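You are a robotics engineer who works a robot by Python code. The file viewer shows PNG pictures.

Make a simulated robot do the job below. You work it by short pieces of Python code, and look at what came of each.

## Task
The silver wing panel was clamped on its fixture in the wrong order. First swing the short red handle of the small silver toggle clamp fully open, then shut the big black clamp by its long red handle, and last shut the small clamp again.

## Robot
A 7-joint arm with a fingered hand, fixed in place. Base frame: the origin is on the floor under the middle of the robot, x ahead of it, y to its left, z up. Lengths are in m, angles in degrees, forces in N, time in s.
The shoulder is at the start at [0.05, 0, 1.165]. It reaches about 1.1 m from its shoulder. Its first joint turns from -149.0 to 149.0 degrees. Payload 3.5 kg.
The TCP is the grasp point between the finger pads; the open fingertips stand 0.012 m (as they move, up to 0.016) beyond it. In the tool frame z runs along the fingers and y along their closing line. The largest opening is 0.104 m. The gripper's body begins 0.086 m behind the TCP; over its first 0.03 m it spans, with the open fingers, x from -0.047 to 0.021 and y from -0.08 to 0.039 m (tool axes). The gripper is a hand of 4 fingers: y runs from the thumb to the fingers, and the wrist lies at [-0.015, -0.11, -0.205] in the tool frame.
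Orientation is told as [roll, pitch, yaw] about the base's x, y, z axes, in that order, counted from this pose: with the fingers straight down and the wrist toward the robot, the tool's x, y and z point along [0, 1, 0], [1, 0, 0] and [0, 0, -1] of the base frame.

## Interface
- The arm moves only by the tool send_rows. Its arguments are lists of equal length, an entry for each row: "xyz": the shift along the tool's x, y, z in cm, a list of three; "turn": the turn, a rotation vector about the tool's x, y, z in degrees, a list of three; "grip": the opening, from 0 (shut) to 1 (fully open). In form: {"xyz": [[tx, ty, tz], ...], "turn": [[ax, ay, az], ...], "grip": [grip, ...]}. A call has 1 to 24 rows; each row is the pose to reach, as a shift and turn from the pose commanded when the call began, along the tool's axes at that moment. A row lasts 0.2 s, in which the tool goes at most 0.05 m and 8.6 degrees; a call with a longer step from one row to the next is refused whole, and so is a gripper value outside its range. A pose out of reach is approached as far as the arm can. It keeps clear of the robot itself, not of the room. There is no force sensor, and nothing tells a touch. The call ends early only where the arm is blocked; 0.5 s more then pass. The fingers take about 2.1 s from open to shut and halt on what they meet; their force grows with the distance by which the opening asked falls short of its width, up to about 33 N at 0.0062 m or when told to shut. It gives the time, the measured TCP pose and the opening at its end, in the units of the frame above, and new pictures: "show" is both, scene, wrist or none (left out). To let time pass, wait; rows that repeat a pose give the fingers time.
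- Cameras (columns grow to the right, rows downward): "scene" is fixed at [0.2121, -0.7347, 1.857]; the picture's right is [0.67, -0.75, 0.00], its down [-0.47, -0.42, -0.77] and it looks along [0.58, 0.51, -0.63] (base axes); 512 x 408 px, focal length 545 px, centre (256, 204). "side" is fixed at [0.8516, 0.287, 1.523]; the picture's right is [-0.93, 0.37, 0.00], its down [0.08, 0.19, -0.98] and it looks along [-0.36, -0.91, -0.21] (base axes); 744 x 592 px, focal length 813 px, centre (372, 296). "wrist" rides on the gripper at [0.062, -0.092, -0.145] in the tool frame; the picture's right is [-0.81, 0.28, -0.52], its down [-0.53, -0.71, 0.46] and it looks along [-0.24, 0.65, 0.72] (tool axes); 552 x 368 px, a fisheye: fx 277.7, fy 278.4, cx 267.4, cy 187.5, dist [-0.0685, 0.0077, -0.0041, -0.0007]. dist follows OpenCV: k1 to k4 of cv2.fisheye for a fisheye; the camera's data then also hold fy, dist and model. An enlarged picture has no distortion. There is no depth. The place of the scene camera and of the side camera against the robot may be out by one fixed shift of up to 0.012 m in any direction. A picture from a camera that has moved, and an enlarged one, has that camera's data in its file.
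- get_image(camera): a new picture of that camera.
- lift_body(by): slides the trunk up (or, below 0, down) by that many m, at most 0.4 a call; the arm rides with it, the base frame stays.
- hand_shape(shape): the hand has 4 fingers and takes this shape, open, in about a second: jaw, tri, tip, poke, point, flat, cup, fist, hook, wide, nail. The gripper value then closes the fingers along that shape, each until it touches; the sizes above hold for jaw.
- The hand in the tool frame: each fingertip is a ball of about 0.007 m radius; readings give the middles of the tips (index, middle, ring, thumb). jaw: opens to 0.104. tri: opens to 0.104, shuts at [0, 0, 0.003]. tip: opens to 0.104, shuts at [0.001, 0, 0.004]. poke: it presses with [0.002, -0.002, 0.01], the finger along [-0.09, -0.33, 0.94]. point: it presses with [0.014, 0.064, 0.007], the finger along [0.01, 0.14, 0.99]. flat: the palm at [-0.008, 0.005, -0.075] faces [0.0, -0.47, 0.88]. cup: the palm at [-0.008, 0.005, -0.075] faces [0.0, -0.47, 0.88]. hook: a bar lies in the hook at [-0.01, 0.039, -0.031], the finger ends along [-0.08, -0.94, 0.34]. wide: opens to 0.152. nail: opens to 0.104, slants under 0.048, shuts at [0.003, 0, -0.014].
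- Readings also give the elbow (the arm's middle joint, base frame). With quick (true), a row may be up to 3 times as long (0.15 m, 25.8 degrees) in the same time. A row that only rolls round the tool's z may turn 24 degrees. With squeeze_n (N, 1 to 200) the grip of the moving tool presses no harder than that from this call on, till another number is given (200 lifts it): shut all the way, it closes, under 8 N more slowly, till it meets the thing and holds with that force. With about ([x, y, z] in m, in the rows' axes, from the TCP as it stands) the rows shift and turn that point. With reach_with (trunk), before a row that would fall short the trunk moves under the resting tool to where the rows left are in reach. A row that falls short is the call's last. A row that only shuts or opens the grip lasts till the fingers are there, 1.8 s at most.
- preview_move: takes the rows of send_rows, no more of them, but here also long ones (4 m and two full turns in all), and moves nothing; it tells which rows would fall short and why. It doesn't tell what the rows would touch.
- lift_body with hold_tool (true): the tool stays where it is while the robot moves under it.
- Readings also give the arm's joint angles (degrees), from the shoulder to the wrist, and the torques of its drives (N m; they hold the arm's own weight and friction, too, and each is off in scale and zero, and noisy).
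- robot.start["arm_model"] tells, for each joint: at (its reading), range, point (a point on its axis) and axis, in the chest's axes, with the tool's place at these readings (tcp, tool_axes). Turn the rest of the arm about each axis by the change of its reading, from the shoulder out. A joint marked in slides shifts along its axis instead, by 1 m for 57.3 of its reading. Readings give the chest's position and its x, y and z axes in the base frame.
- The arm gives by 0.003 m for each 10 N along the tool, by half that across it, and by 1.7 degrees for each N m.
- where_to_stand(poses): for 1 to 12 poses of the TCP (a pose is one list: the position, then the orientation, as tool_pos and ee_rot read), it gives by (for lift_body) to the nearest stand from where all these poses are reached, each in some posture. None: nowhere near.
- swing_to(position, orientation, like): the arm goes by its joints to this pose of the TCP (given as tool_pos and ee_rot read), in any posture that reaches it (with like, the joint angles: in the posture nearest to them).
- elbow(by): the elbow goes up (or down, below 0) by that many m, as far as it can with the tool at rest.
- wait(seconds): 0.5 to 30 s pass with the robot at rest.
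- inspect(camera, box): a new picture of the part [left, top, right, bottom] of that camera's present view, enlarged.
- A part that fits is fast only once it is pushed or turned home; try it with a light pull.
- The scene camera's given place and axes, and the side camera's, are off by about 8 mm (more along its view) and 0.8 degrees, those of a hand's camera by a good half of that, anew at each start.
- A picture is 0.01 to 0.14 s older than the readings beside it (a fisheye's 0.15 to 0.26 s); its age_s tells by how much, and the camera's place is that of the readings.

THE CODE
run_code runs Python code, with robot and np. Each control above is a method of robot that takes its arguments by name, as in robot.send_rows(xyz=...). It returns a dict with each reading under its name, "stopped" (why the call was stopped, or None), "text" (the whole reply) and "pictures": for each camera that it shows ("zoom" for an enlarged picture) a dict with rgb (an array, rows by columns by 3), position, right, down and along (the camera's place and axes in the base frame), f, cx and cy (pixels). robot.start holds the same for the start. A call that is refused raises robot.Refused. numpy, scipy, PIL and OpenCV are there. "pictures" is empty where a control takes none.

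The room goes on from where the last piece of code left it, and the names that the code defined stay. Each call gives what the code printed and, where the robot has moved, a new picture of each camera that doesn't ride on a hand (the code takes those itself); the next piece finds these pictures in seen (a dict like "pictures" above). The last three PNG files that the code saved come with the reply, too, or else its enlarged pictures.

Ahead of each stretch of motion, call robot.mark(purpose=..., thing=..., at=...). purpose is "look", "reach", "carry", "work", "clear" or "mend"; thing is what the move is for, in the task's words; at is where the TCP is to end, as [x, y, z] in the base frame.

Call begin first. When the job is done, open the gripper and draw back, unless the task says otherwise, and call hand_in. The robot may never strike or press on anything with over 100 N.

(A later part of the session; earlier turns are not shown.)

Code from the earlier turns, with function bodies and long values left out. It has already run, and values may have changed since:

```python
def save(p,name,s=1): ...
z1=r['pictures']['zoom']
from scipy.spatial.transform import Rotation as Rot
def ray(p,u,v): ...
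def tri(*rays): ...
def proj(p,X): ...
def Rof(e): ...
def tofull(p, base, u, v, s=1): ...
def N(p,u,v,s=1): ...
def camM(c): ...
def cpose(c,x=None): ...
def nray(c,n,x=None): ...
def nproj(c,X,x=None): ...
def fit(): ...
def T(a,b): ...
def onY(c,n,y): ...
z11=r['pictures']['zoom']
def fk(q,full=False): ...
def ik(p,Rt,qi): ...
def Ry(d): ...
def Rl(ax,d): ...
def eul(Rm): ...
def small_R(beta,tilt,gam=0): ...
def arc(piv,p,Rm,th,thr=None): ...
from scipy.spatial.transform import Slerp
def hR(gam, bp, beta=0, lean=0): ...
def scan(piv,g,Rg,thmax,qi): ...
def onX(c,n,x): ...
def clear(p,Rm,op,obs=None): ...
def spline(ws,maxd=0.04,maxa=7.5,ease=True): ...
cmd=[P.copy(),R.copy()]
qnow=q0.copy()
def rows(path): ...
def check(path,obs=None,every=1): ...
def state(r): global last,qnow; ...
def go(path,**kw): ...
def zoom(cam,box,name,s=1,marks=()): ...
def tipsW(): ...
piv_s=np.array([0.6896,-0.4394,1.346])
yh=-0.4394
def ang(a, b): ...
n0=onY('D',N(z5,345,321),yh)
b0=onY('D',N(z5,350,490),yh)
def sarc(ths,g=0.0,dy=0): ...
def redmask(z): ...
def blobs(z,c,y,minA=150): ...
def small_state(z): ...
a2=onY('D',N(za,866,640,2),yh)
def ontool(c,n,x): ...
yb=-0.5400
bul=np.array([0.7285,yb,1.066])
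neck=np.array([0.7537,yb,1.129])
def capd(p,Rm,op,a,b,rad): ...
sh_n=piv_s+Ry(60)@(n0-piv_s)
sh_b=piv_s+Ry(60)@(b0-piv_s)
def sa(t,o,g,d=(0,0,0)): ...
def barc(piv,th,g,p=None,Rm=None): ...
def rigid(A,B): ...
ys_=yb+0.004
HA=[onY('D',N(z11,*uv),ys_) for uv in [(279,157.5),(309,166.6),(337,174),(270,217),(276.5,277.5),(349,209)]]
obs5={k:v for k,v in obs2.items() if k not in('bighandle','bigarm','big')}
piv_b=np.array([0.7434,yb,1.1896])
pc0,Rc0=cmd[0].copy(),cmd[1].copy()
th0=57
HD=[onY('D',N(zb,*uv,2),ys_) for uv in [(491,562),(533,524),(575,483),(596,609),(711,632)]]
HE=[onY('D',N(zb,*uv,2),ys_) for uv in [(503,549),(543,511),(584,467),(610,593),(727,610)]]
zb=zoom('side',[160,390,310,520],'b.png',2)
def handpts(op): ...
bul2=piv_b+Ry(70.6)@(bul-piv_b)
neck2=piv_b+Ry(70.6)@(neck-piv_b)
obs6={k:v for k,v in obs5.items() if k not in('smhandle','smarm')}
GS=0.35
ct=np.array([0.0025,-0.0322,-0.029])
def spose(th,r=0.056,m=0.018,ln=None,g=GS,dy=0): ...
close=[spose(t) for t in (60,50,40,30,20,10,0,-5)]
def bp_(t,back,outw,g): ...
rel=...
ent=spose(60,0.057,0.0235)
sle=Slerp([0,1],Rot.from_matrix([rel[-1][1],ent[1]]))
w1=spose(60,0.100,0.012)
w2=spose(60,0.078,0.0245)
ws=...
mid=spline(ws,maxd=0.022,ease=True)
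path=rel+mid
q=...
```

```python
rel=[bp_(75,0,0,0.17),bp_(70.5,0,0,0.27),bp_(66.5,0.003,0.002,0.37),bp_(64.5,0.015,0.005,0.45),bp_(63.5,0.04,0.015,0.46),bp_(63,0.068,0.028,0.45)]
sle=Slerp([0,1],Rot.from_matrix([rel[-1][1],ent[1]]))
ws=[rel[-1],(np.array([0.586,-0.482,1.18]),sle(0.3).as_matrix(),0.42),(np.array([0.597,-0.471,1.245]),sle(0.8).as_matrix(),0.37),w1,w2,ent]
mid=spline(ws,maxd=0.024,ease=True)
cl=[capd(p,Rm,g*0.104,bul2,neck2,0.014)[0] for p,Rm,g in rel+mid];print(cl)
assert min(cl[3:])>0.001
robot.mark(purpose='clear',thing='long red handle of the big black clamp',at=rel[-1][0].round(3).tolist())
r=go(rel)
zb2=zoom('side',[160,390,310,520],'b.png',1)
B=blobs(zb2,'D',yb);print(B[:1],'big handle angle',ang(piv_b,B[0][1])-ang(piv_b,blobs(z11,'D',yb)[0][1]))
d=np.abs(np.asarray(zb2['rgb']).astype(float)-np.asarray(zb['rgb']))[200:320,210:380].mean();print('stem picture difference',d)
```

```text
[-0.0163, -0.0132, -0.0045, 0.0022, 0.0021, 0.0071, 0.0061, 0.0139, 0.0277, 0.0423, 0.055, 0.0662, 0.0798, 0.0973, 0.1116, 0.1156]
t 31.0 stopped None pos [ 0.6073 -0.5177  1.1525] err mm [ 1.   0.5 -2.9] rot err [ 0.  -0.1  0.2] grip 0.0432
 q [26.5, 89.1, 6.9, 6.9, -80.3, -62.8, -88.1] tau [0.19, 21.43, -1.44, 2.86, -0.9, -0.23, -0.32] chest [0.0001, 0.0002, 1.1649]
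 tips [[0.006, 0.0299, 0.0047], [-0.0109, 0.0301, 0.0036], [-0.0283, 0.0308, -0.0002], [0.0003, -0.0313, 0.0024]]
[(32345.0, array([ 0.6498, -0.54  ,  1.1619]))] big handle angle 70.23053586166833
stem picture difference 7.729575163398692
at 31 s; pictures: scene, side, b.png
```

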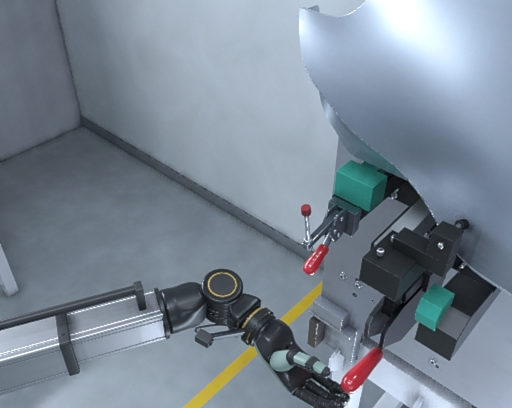

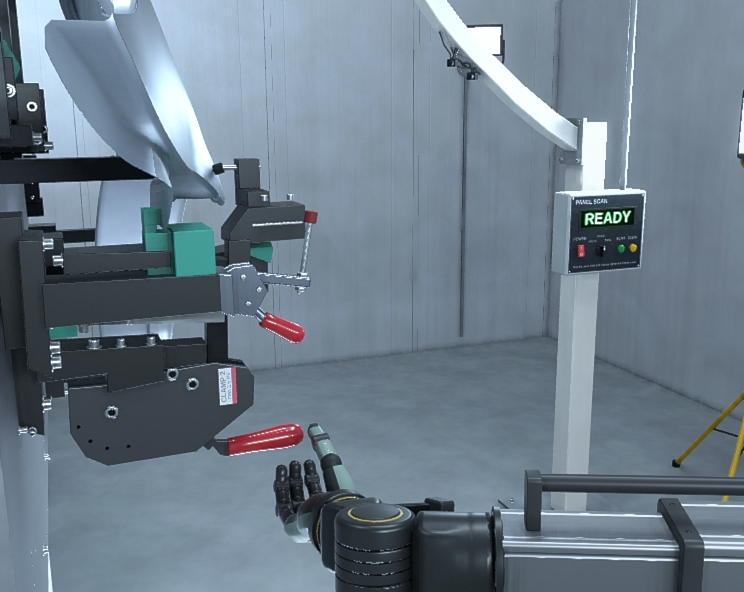

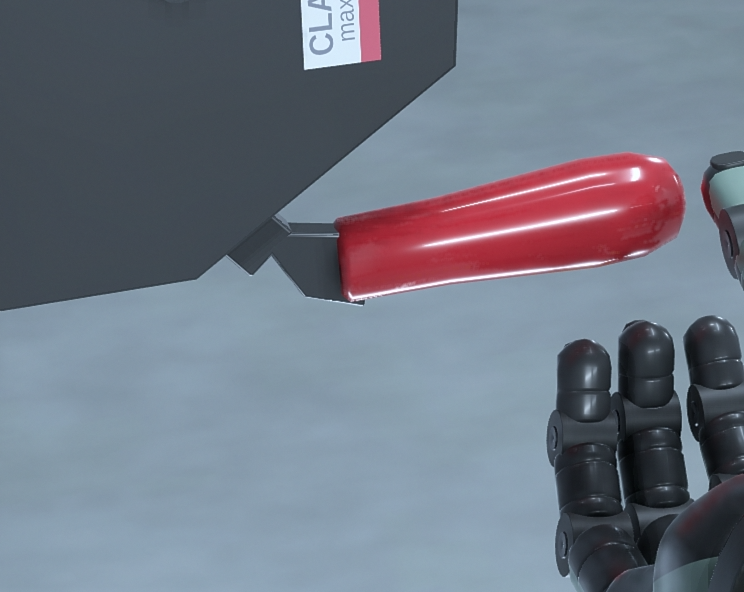

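```python
robot.mark(purpose='reach',thing='short red handle of the small silver toggle clamp',at=ent[0].round(3).tolist())
r=go(mid);tw=tipsW()
za=zoom('side',[190,230,370,400],'a.png',1,tw);zb=zoom('scene',[270,190,390,310],'b.png',2,tw)
```

```text
t 33.4 stopped None pos [ 0.6497 -0.4758  1.3097] err mm [ 0.7 -1.7 -2.1] rot err [ 0.2 -0.   0.2] grip 0.0372
 q [24.0, 108.0, 7.1, 7.1, -54.2, -61.0, -96.4] tau [0.32, 20.81, 10.26, 10.7, -0.82, 0.5, -0.26] chest [0.0002, 0.0004, 1.1649]
 tips [[0.0056, 0.0248, 0.0043], [-0.0104, 0.0263, 0.004], [-0.0269, 0.0259, 0.0], [0.0001, -0.0279, 0.0026]]
a.png [(335, 404), (286, 391), (241, 378), (408, 250)]
b.png [(600, 693), (638, 627), (659, 551), (510, 548)]
at 33 s; pictures: scene, side, a.png, b.png
```

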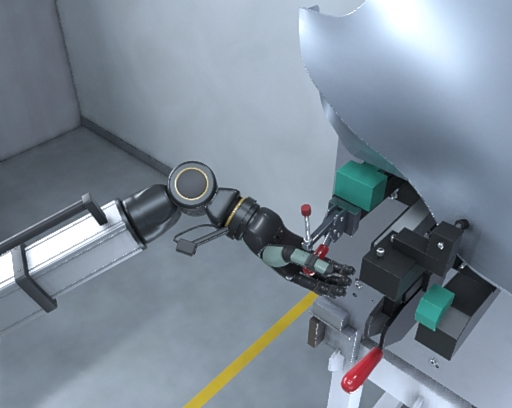

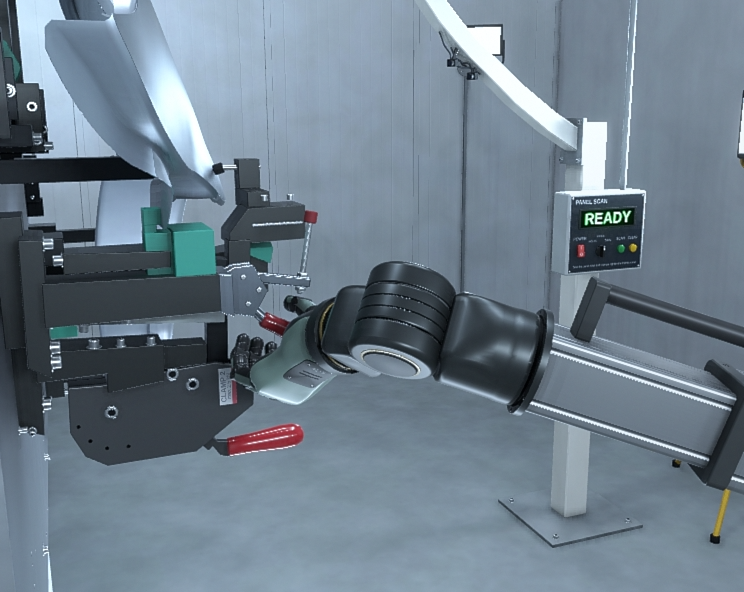

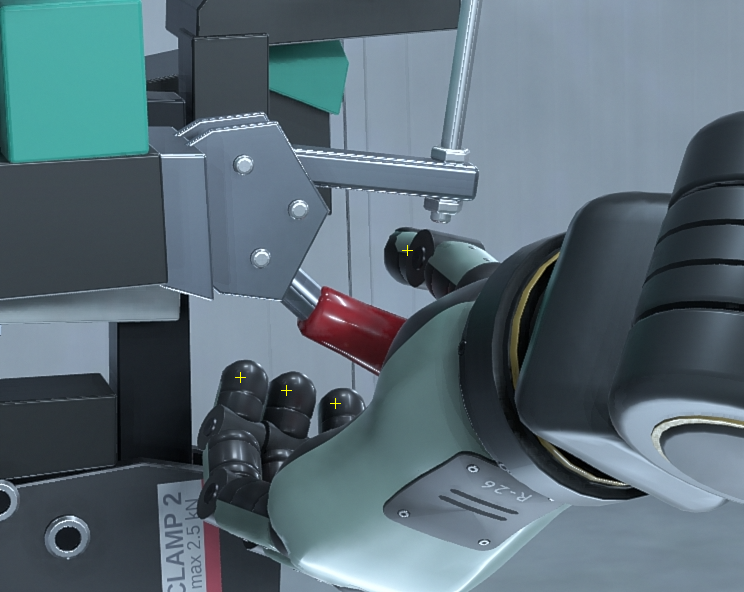

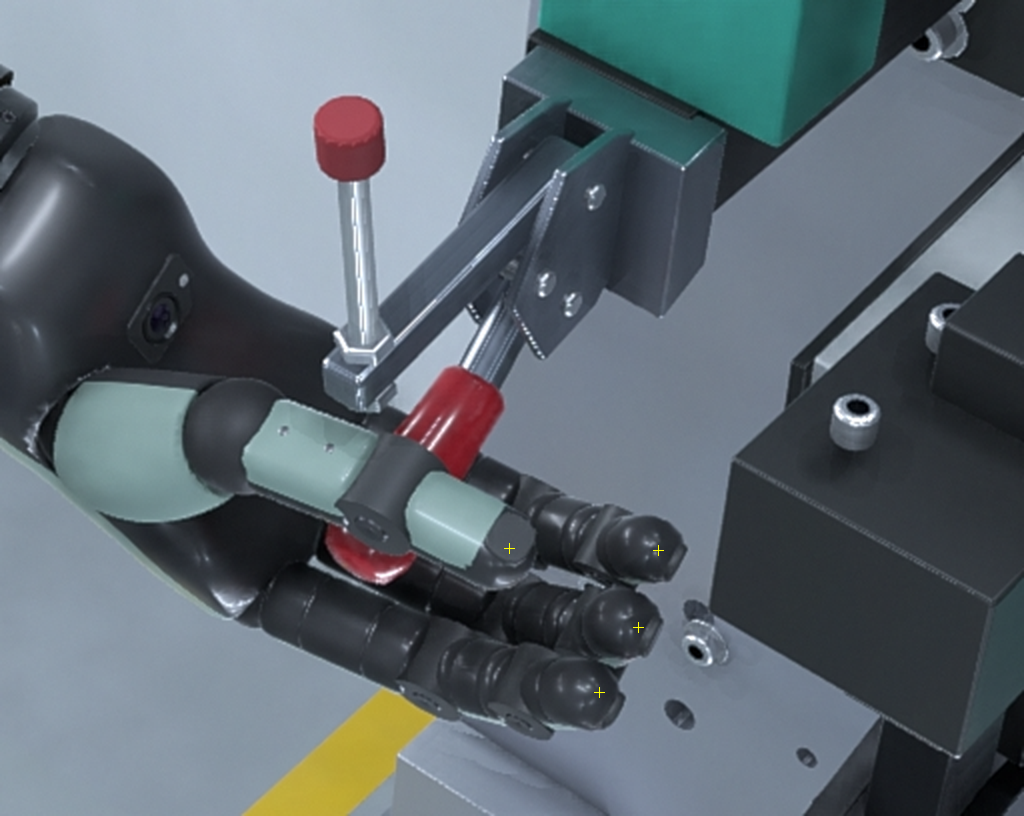

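```python
path=[spose(t,0.054) for t in (60,55,48,40,32,24,17,11,6,2,-1)]
print([clear(p,Rm,g*0.104,{k:obs6[k] for k in('bar','smclamp')})[:2] for p,Rm,g in path[-4:]])
robot.mark(purpose='work',thing='short red handle of the small silver toggle clamp',at=path[-1][0].round(3).tolist())
r=go(path);tw=tipsW()
za=zoom('side',[140,180,320,400],'a.png',1,tw);zb=zoom('scene',[290,140,410,280],'b.png',2,tw)
```

```text
[(0.019, 'bar'), (0.016, 'bar'), (0.014, 'bar'), (0.013, 'bar')]
t 36.1 stopped None pos [ 0.7059 -0.4736  1.2903] err mm [ 0.1  0.5 -0.6] rot err [ 0.2 -0.   0.1] grip 0.0369
 q [22.9, 102.0, 7.3, 7.3, -74.8, -43.3, -35.6] tau [-0.51, 20.55, 9.44, 11.14, -0.53, 0.63, -0.19] chest [-0.0002, 0.0005, 1.1648]
 tips [[0.0056, 0.0248, 0.0043], [-0.0104, 0.0263, 0.004], [-0.0269, 0.0259, 0.0], [0.0005, -0.0257, 0.0028]]
a.png [(293, 486), (276, 450), (263, 414), (422, 438)]
b.png [(625, 738), (640, 680), (639, 614), (484, 768)]
at 36 s; pictures: scene, side, a.png, b.png
```

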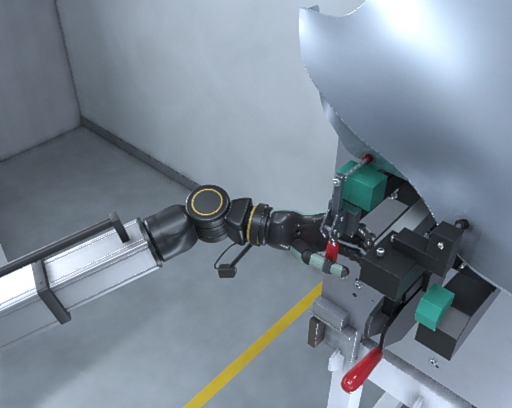

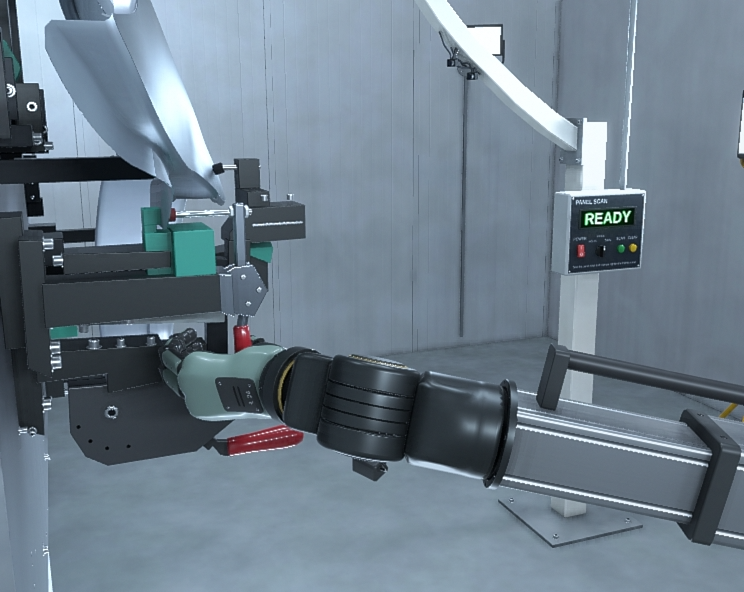

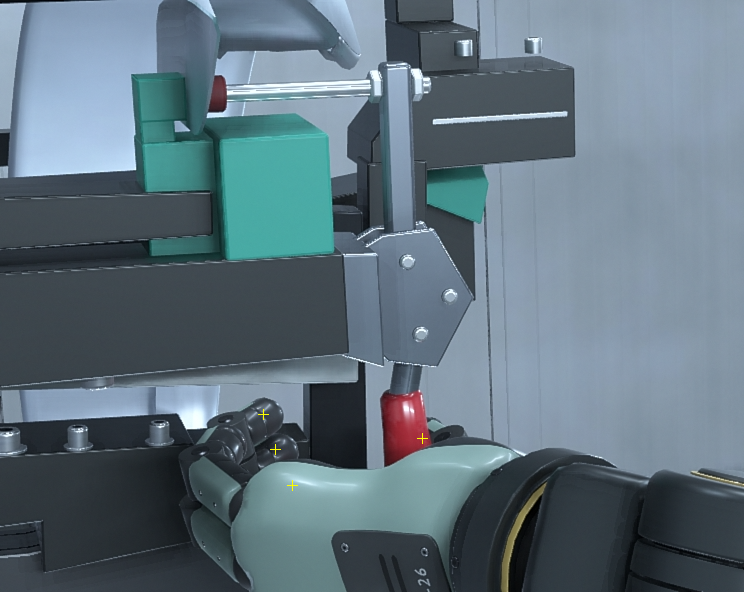

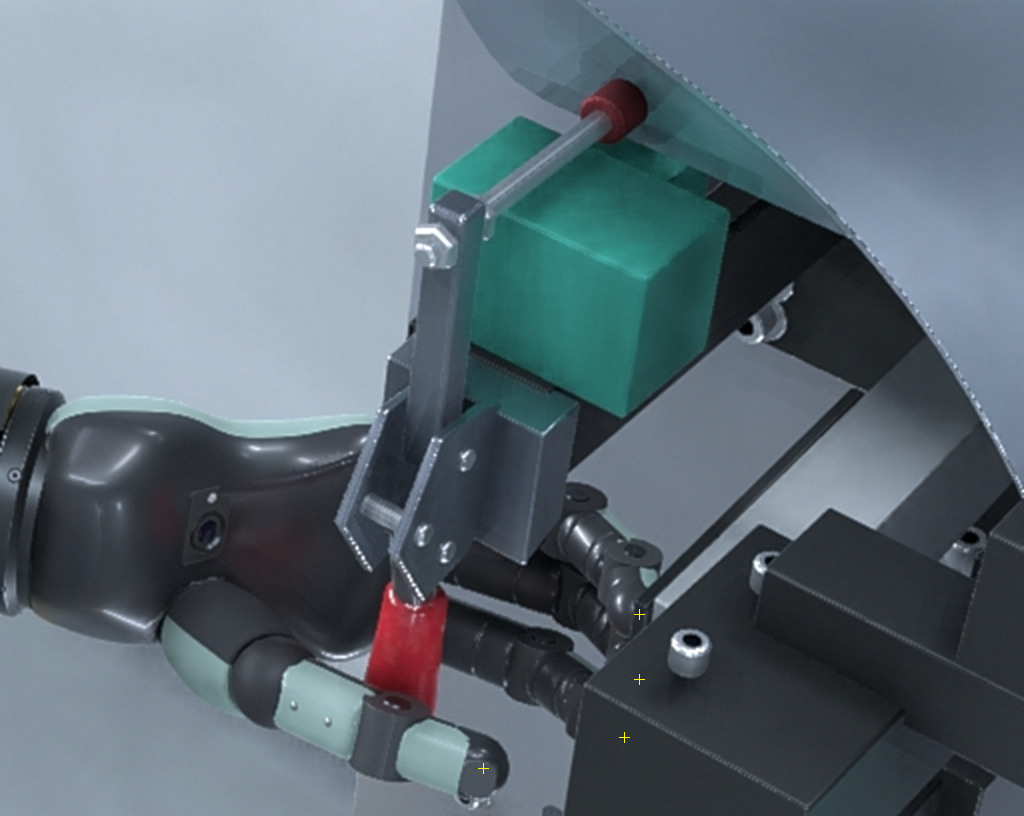

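```python
def neck_angle(z):
    m=redmask(z);out=[]
    for mm in (redmask(z1),m):
        us=[(np.nonzero(mm[v,350:450])[0][[0,-1]].mean()+350) for v in range(405,415)]
        out.append(ang(piv_s,onY('D',N(z1,np.mean(us),409.5),yh)))
    return round(out[1]-out[0],2)
print('before',neck_angle(za))
path=[spose(t,0.054,ln=14) for t in (-4,-7,-9.5,-11.5)]
robot.mark(purpose='work',thing='short red handle of the small silver toggle clamp',at=path[-1][0].round(3).tolist())
r=go(path);tw=tipsW()
za=zoom('side',[140,180,320,400],'a.png',1,tw);zb=zoom('scene',[290,140,410,280],'b.png',2,tw);print('now',neck_angle(za))
```

```text
before 4.62
t 37.5 stopped None pos [ 0.7123 -0.4719  1.2904] err mm [-3.5  2.2  0.3] rot err [ 0.1 -0.2  0.4] grip 0.0408
 q [22.7, 101.8, 7.5, 7.5, -75.1, -43.0, -35.0] tau [-2.59, 20.04, 17.95, 19.91, -0.24, 2.08, -0.26] chest [-0.0015, -0.0004, 1.164]
 tips [[0.0056, 0.0248, 0.0043], [-0.0104, 0.0263, 0.004], [-0.0269, 0.0259, 0.0], [0.0011, -0.0293, 0.0038]]
a.png [(276, 489), (259, 452), (246, 417), (416, 439)]
b.png [(633, 720), (648, 662), (646, 596), (486, 759)]
now 2.87
at 37 s; pictures: scene, side, a.png, b.png
```

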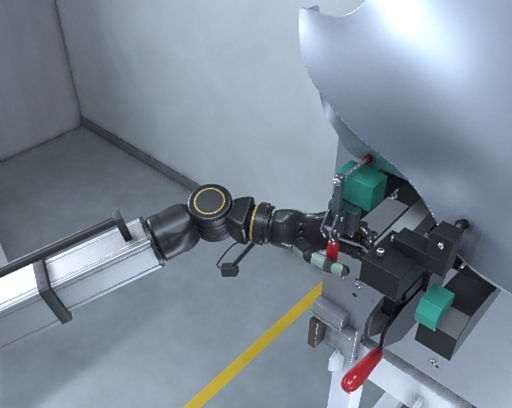

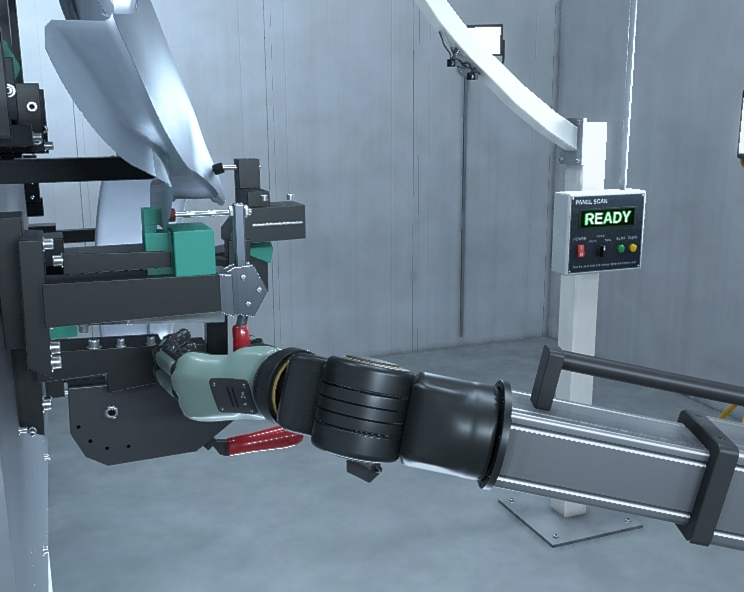

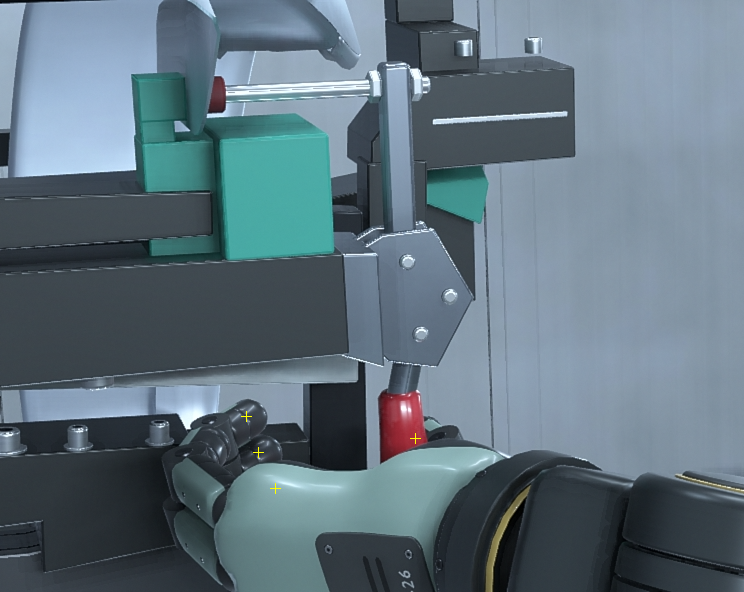

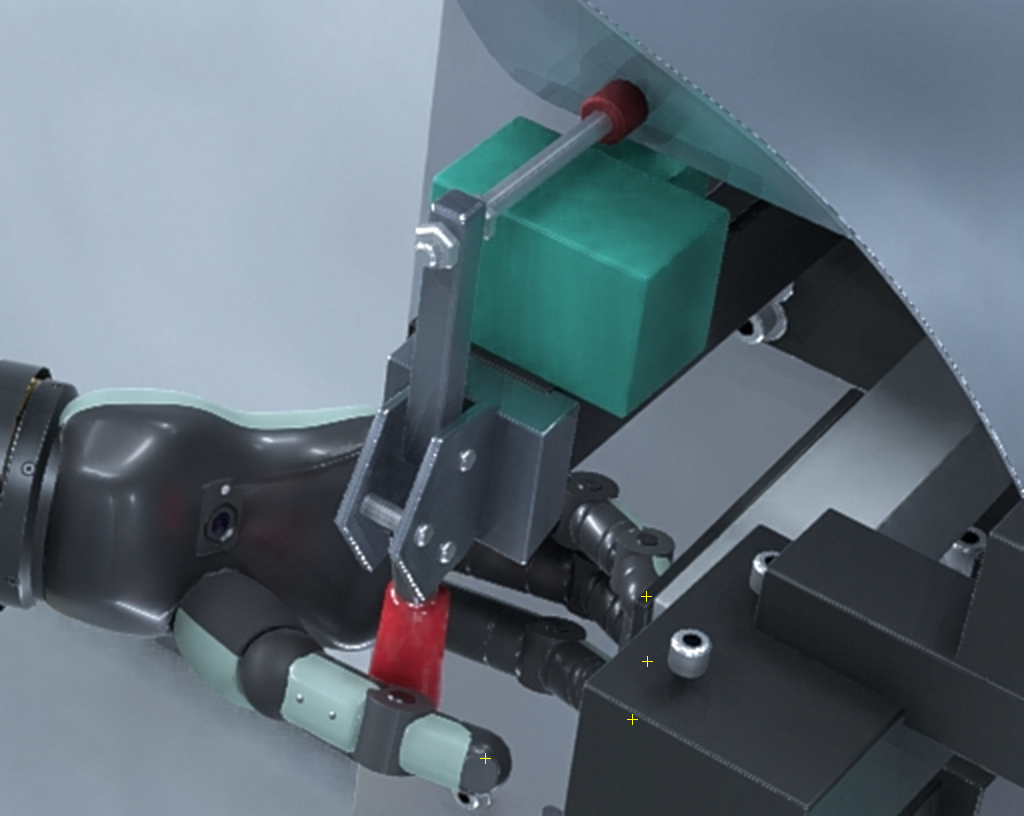

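```python
p0,Rk=cmd[0].copy(),cmd[1].copy()
path=[(p0+np.array([d,0,0]),Rk,GS) for d in (0.0035,0.007,0.010)]
robot.mark(purpose='work',thing='short red handle of the small silver toggle clamp',at=path[-1][0].round(3).tolist())
r=go(path);tw=tipsW()
za=zoom('side',[140,180,320,400],'a.png',1,tw);zb=zoom('scene',[290,140,410,280],'b.png',2,tw);print('now',neck_angle(za))
```

```text
t 38.7 stopped None pos [ 0.7171 -0.4731  1.2902] err mm [-8.7  1.   0.1] rot err [ 0.  -0.3  0.8] grip 0.0429
 q [22.6, 101.6, 7.6, 7.6, -75.3, -42.7, -34.7] tau [-8.01, 18.37, 30.04, 33.14, 0.43, 4.72, -0.25] chest [-0.0028, 0.0003, 1.1648]
 tips [[0.0056, 0.0248, 0.0043], [-0.0104, 0.0263, 0.004], [-0.0269, 0.0259, 0.0], [0.0012, -0.0316, 0.0032]]
a.png [(262, 490), (245, 453), (233, 418), (409, 439)]
b.png [(647, 712), (662, 654), (660, 589), (493, 753)]
now 0.0
at 39 s; pictures: scene, side, a.png, b.png
```

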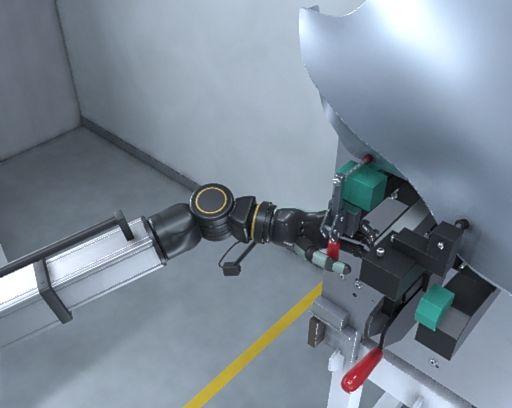

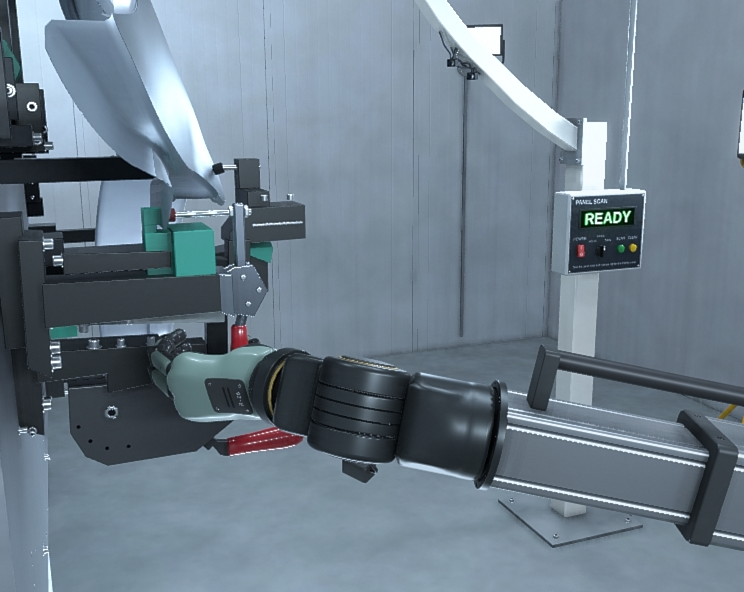

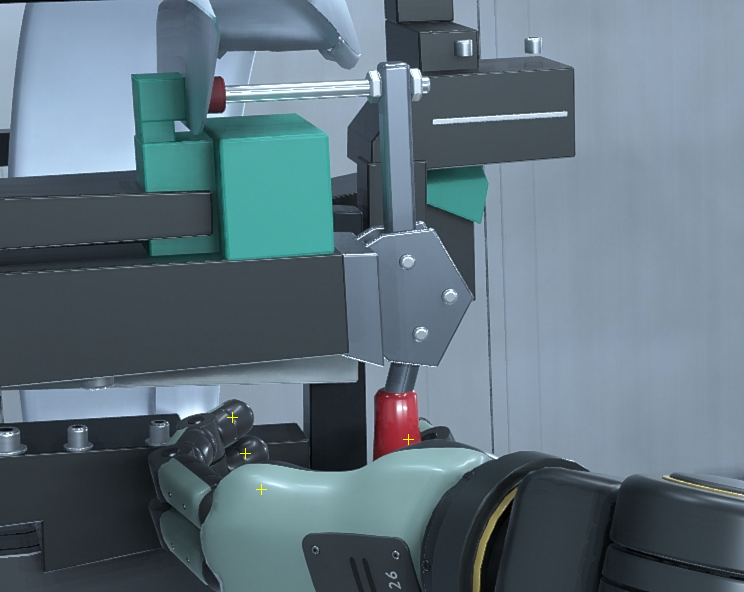

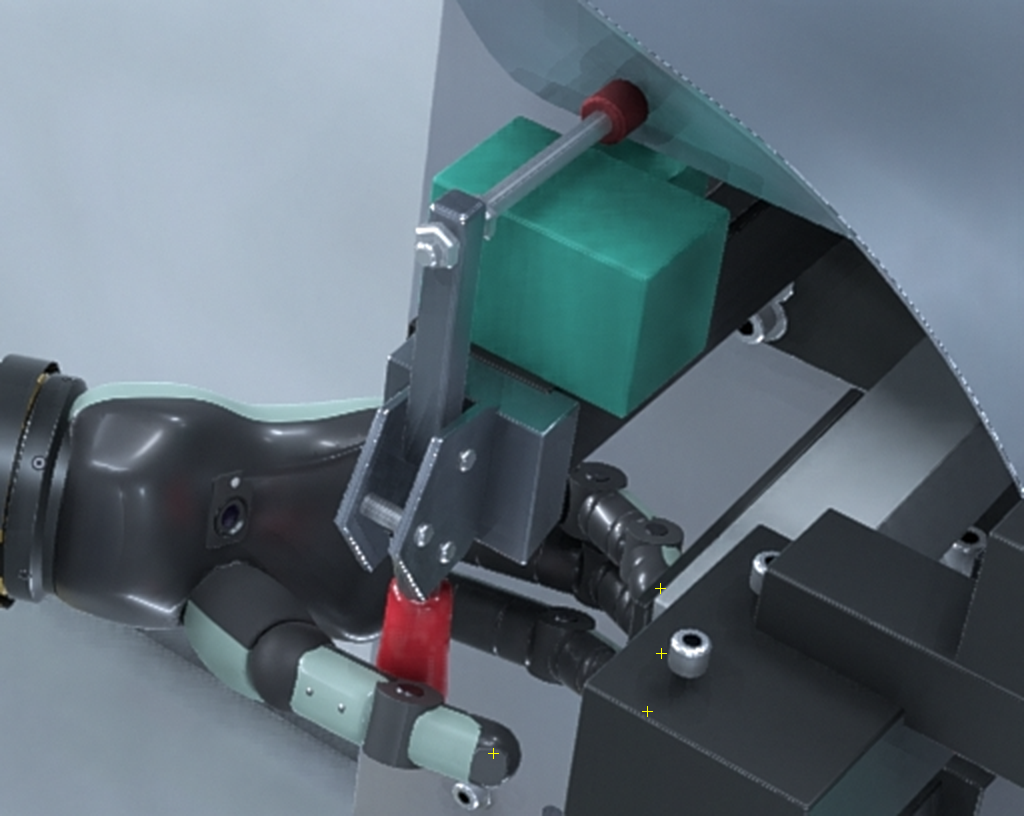

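```python
p0,Rk=cmd[0].copy(),cmd[1].copy()
offs=[((-0.008,0,0),0.38),((-0.019,0,0),0.46),((-0.026,0.005,-0.001),0.55),((-0.028,0.022,-0.003),0.64),((-0.029,0.048,-0.006),0.73),((-0.036,0.078,-0.009),0.82),((-0.054,0.108,-0.012),0.91),((-0.078,0.134,-0.015),1),((-0.10,0.153,-0.017),1),((-0.11,0.161,-0.018),1)]
path=[(p0+np.array(d),Rk,g) for d,g in offs]
cl=[(clear(p,Rm,g*0.104,obs6)[0],capd(p,Rm,g*0.104,n0,b0,0.0095)[0]) for p,Rm,g in path];print(cl)
assert min(c[1] for c in cl[2:])>0.002 and min(c[0] for c in cl)>0.004
robot.mark(purpose='clear',thing='short red handle of the small silver toggle clamp',at=path[-1][0].round(3).tolist())
r=go(path)
za=zoom('side',[140,180,320,400],'a.png',1);print('small handle vs start',neck_angle(za))
zb=zoom('side',[160,390,310,520],'b.png',1);zc=zoom('scene',[300,130,500,400],'c.png',2)
```

```text
[(0.008, -0.0122), (0.007, 0.001), (0.011, 0.011), (0.019, 0.019), (0.023, 0.0269), (0.027, 0.0353), (0.041, 0.0498), (0.062, 0.0691), (0.08, 0.0883), (0.089, 0.0974)]
t 42.2 stopped None pos [ 0.6189 -0.3118  1.2711] err mm [ 3.1  1.3 -1. ] rot err [ 0.  -0.2  0. ] grip 0.0987
 q [9.8, 102.8, 3.6, 3.6, -79.6, -56.0, -32.6] tau [1.24, 17.21, 7.76, 9.21, -0.89, 0.14, -0.18] chest [0.0001, 0.0012, 1.1639]
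 tips [[0.0063, 0.0582, 0.0026], [-0.0107, 0.0587, 0.0035], [-0.0282, 0.0599, -0.0005], [-0.0012, -0.0606, 0.0009]]
small handle vs start 0.0
at 42 s; pictures: scene, side, a.png, b.png, c.png
```

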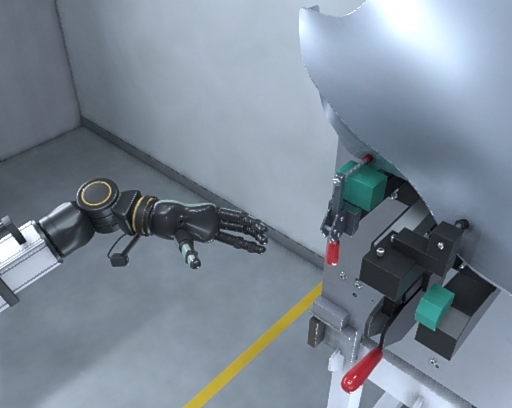

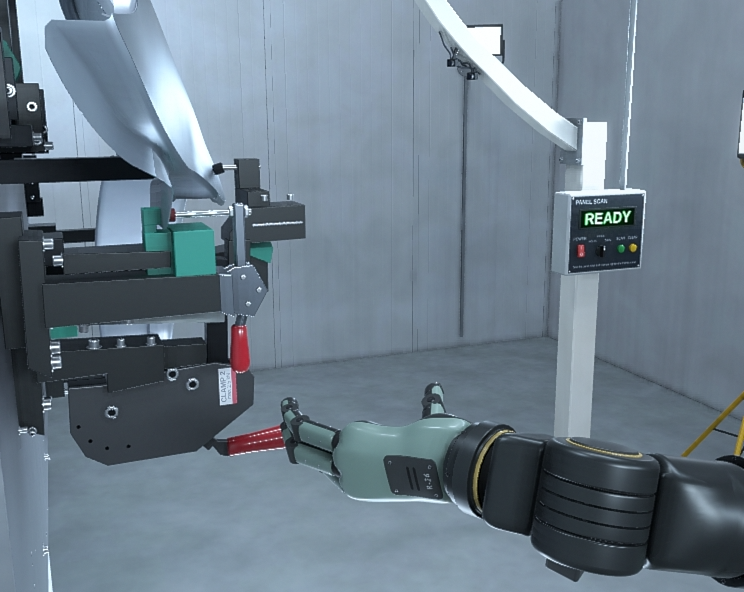

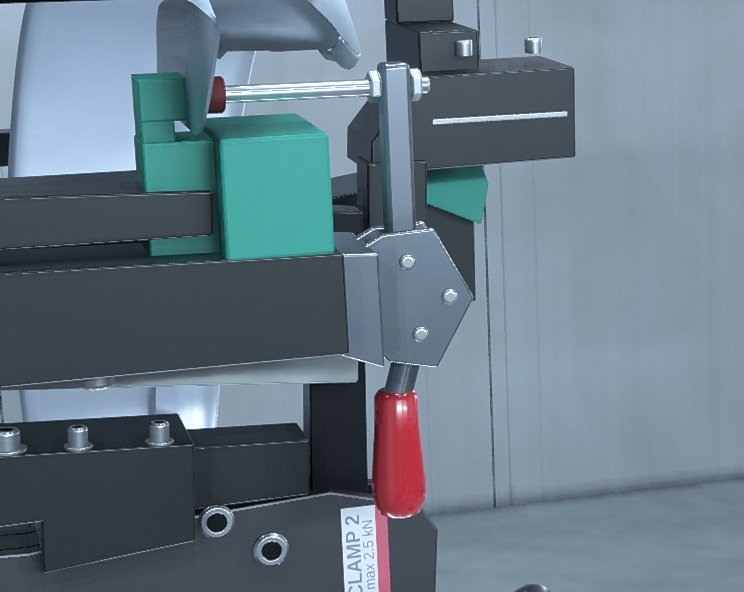

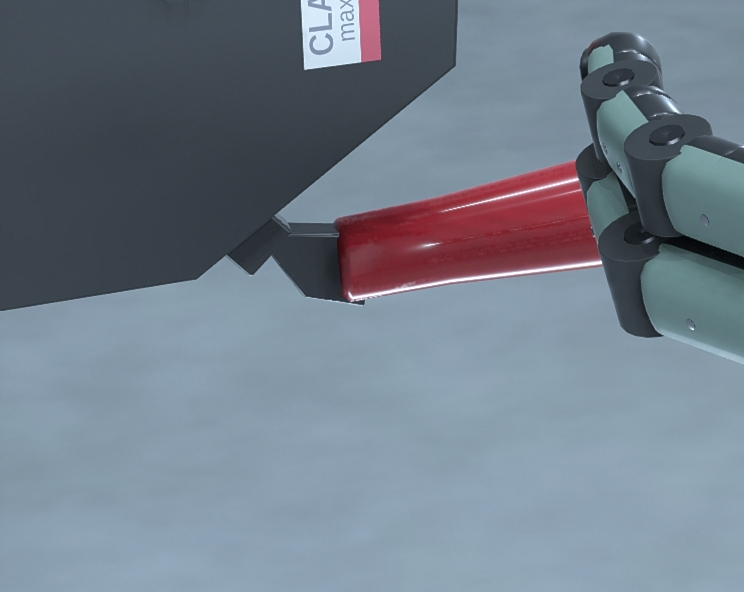

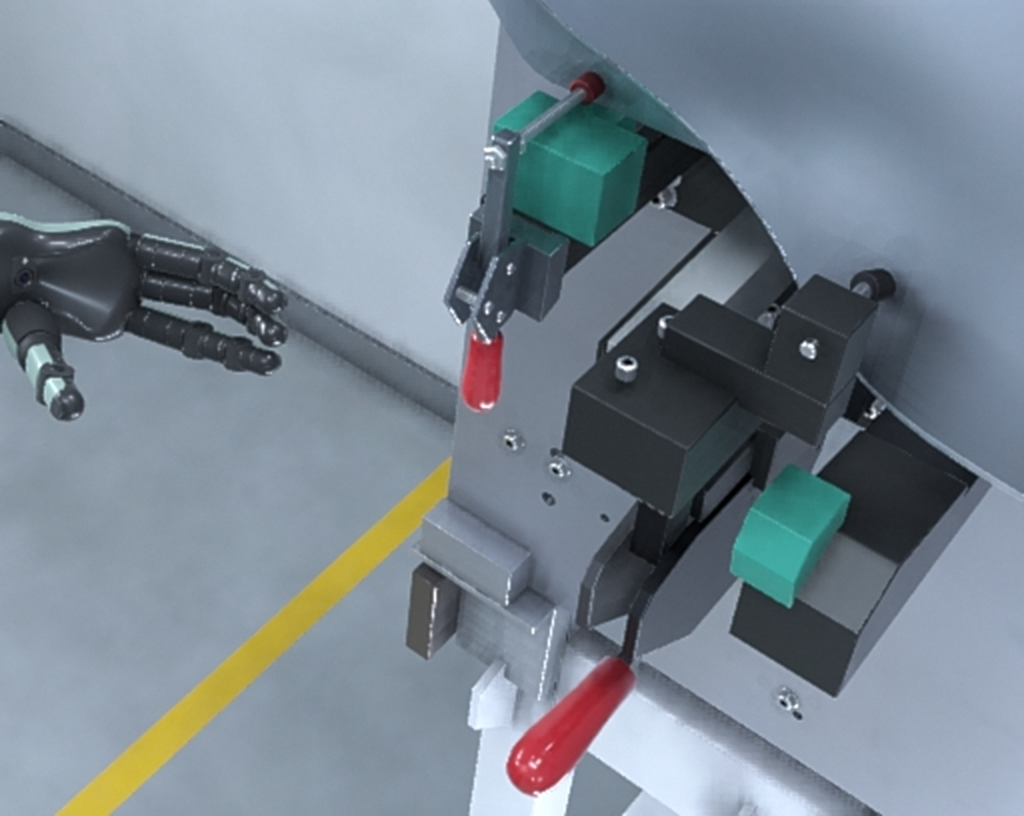

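Request:
hand_in()

```text
Handed in.
```

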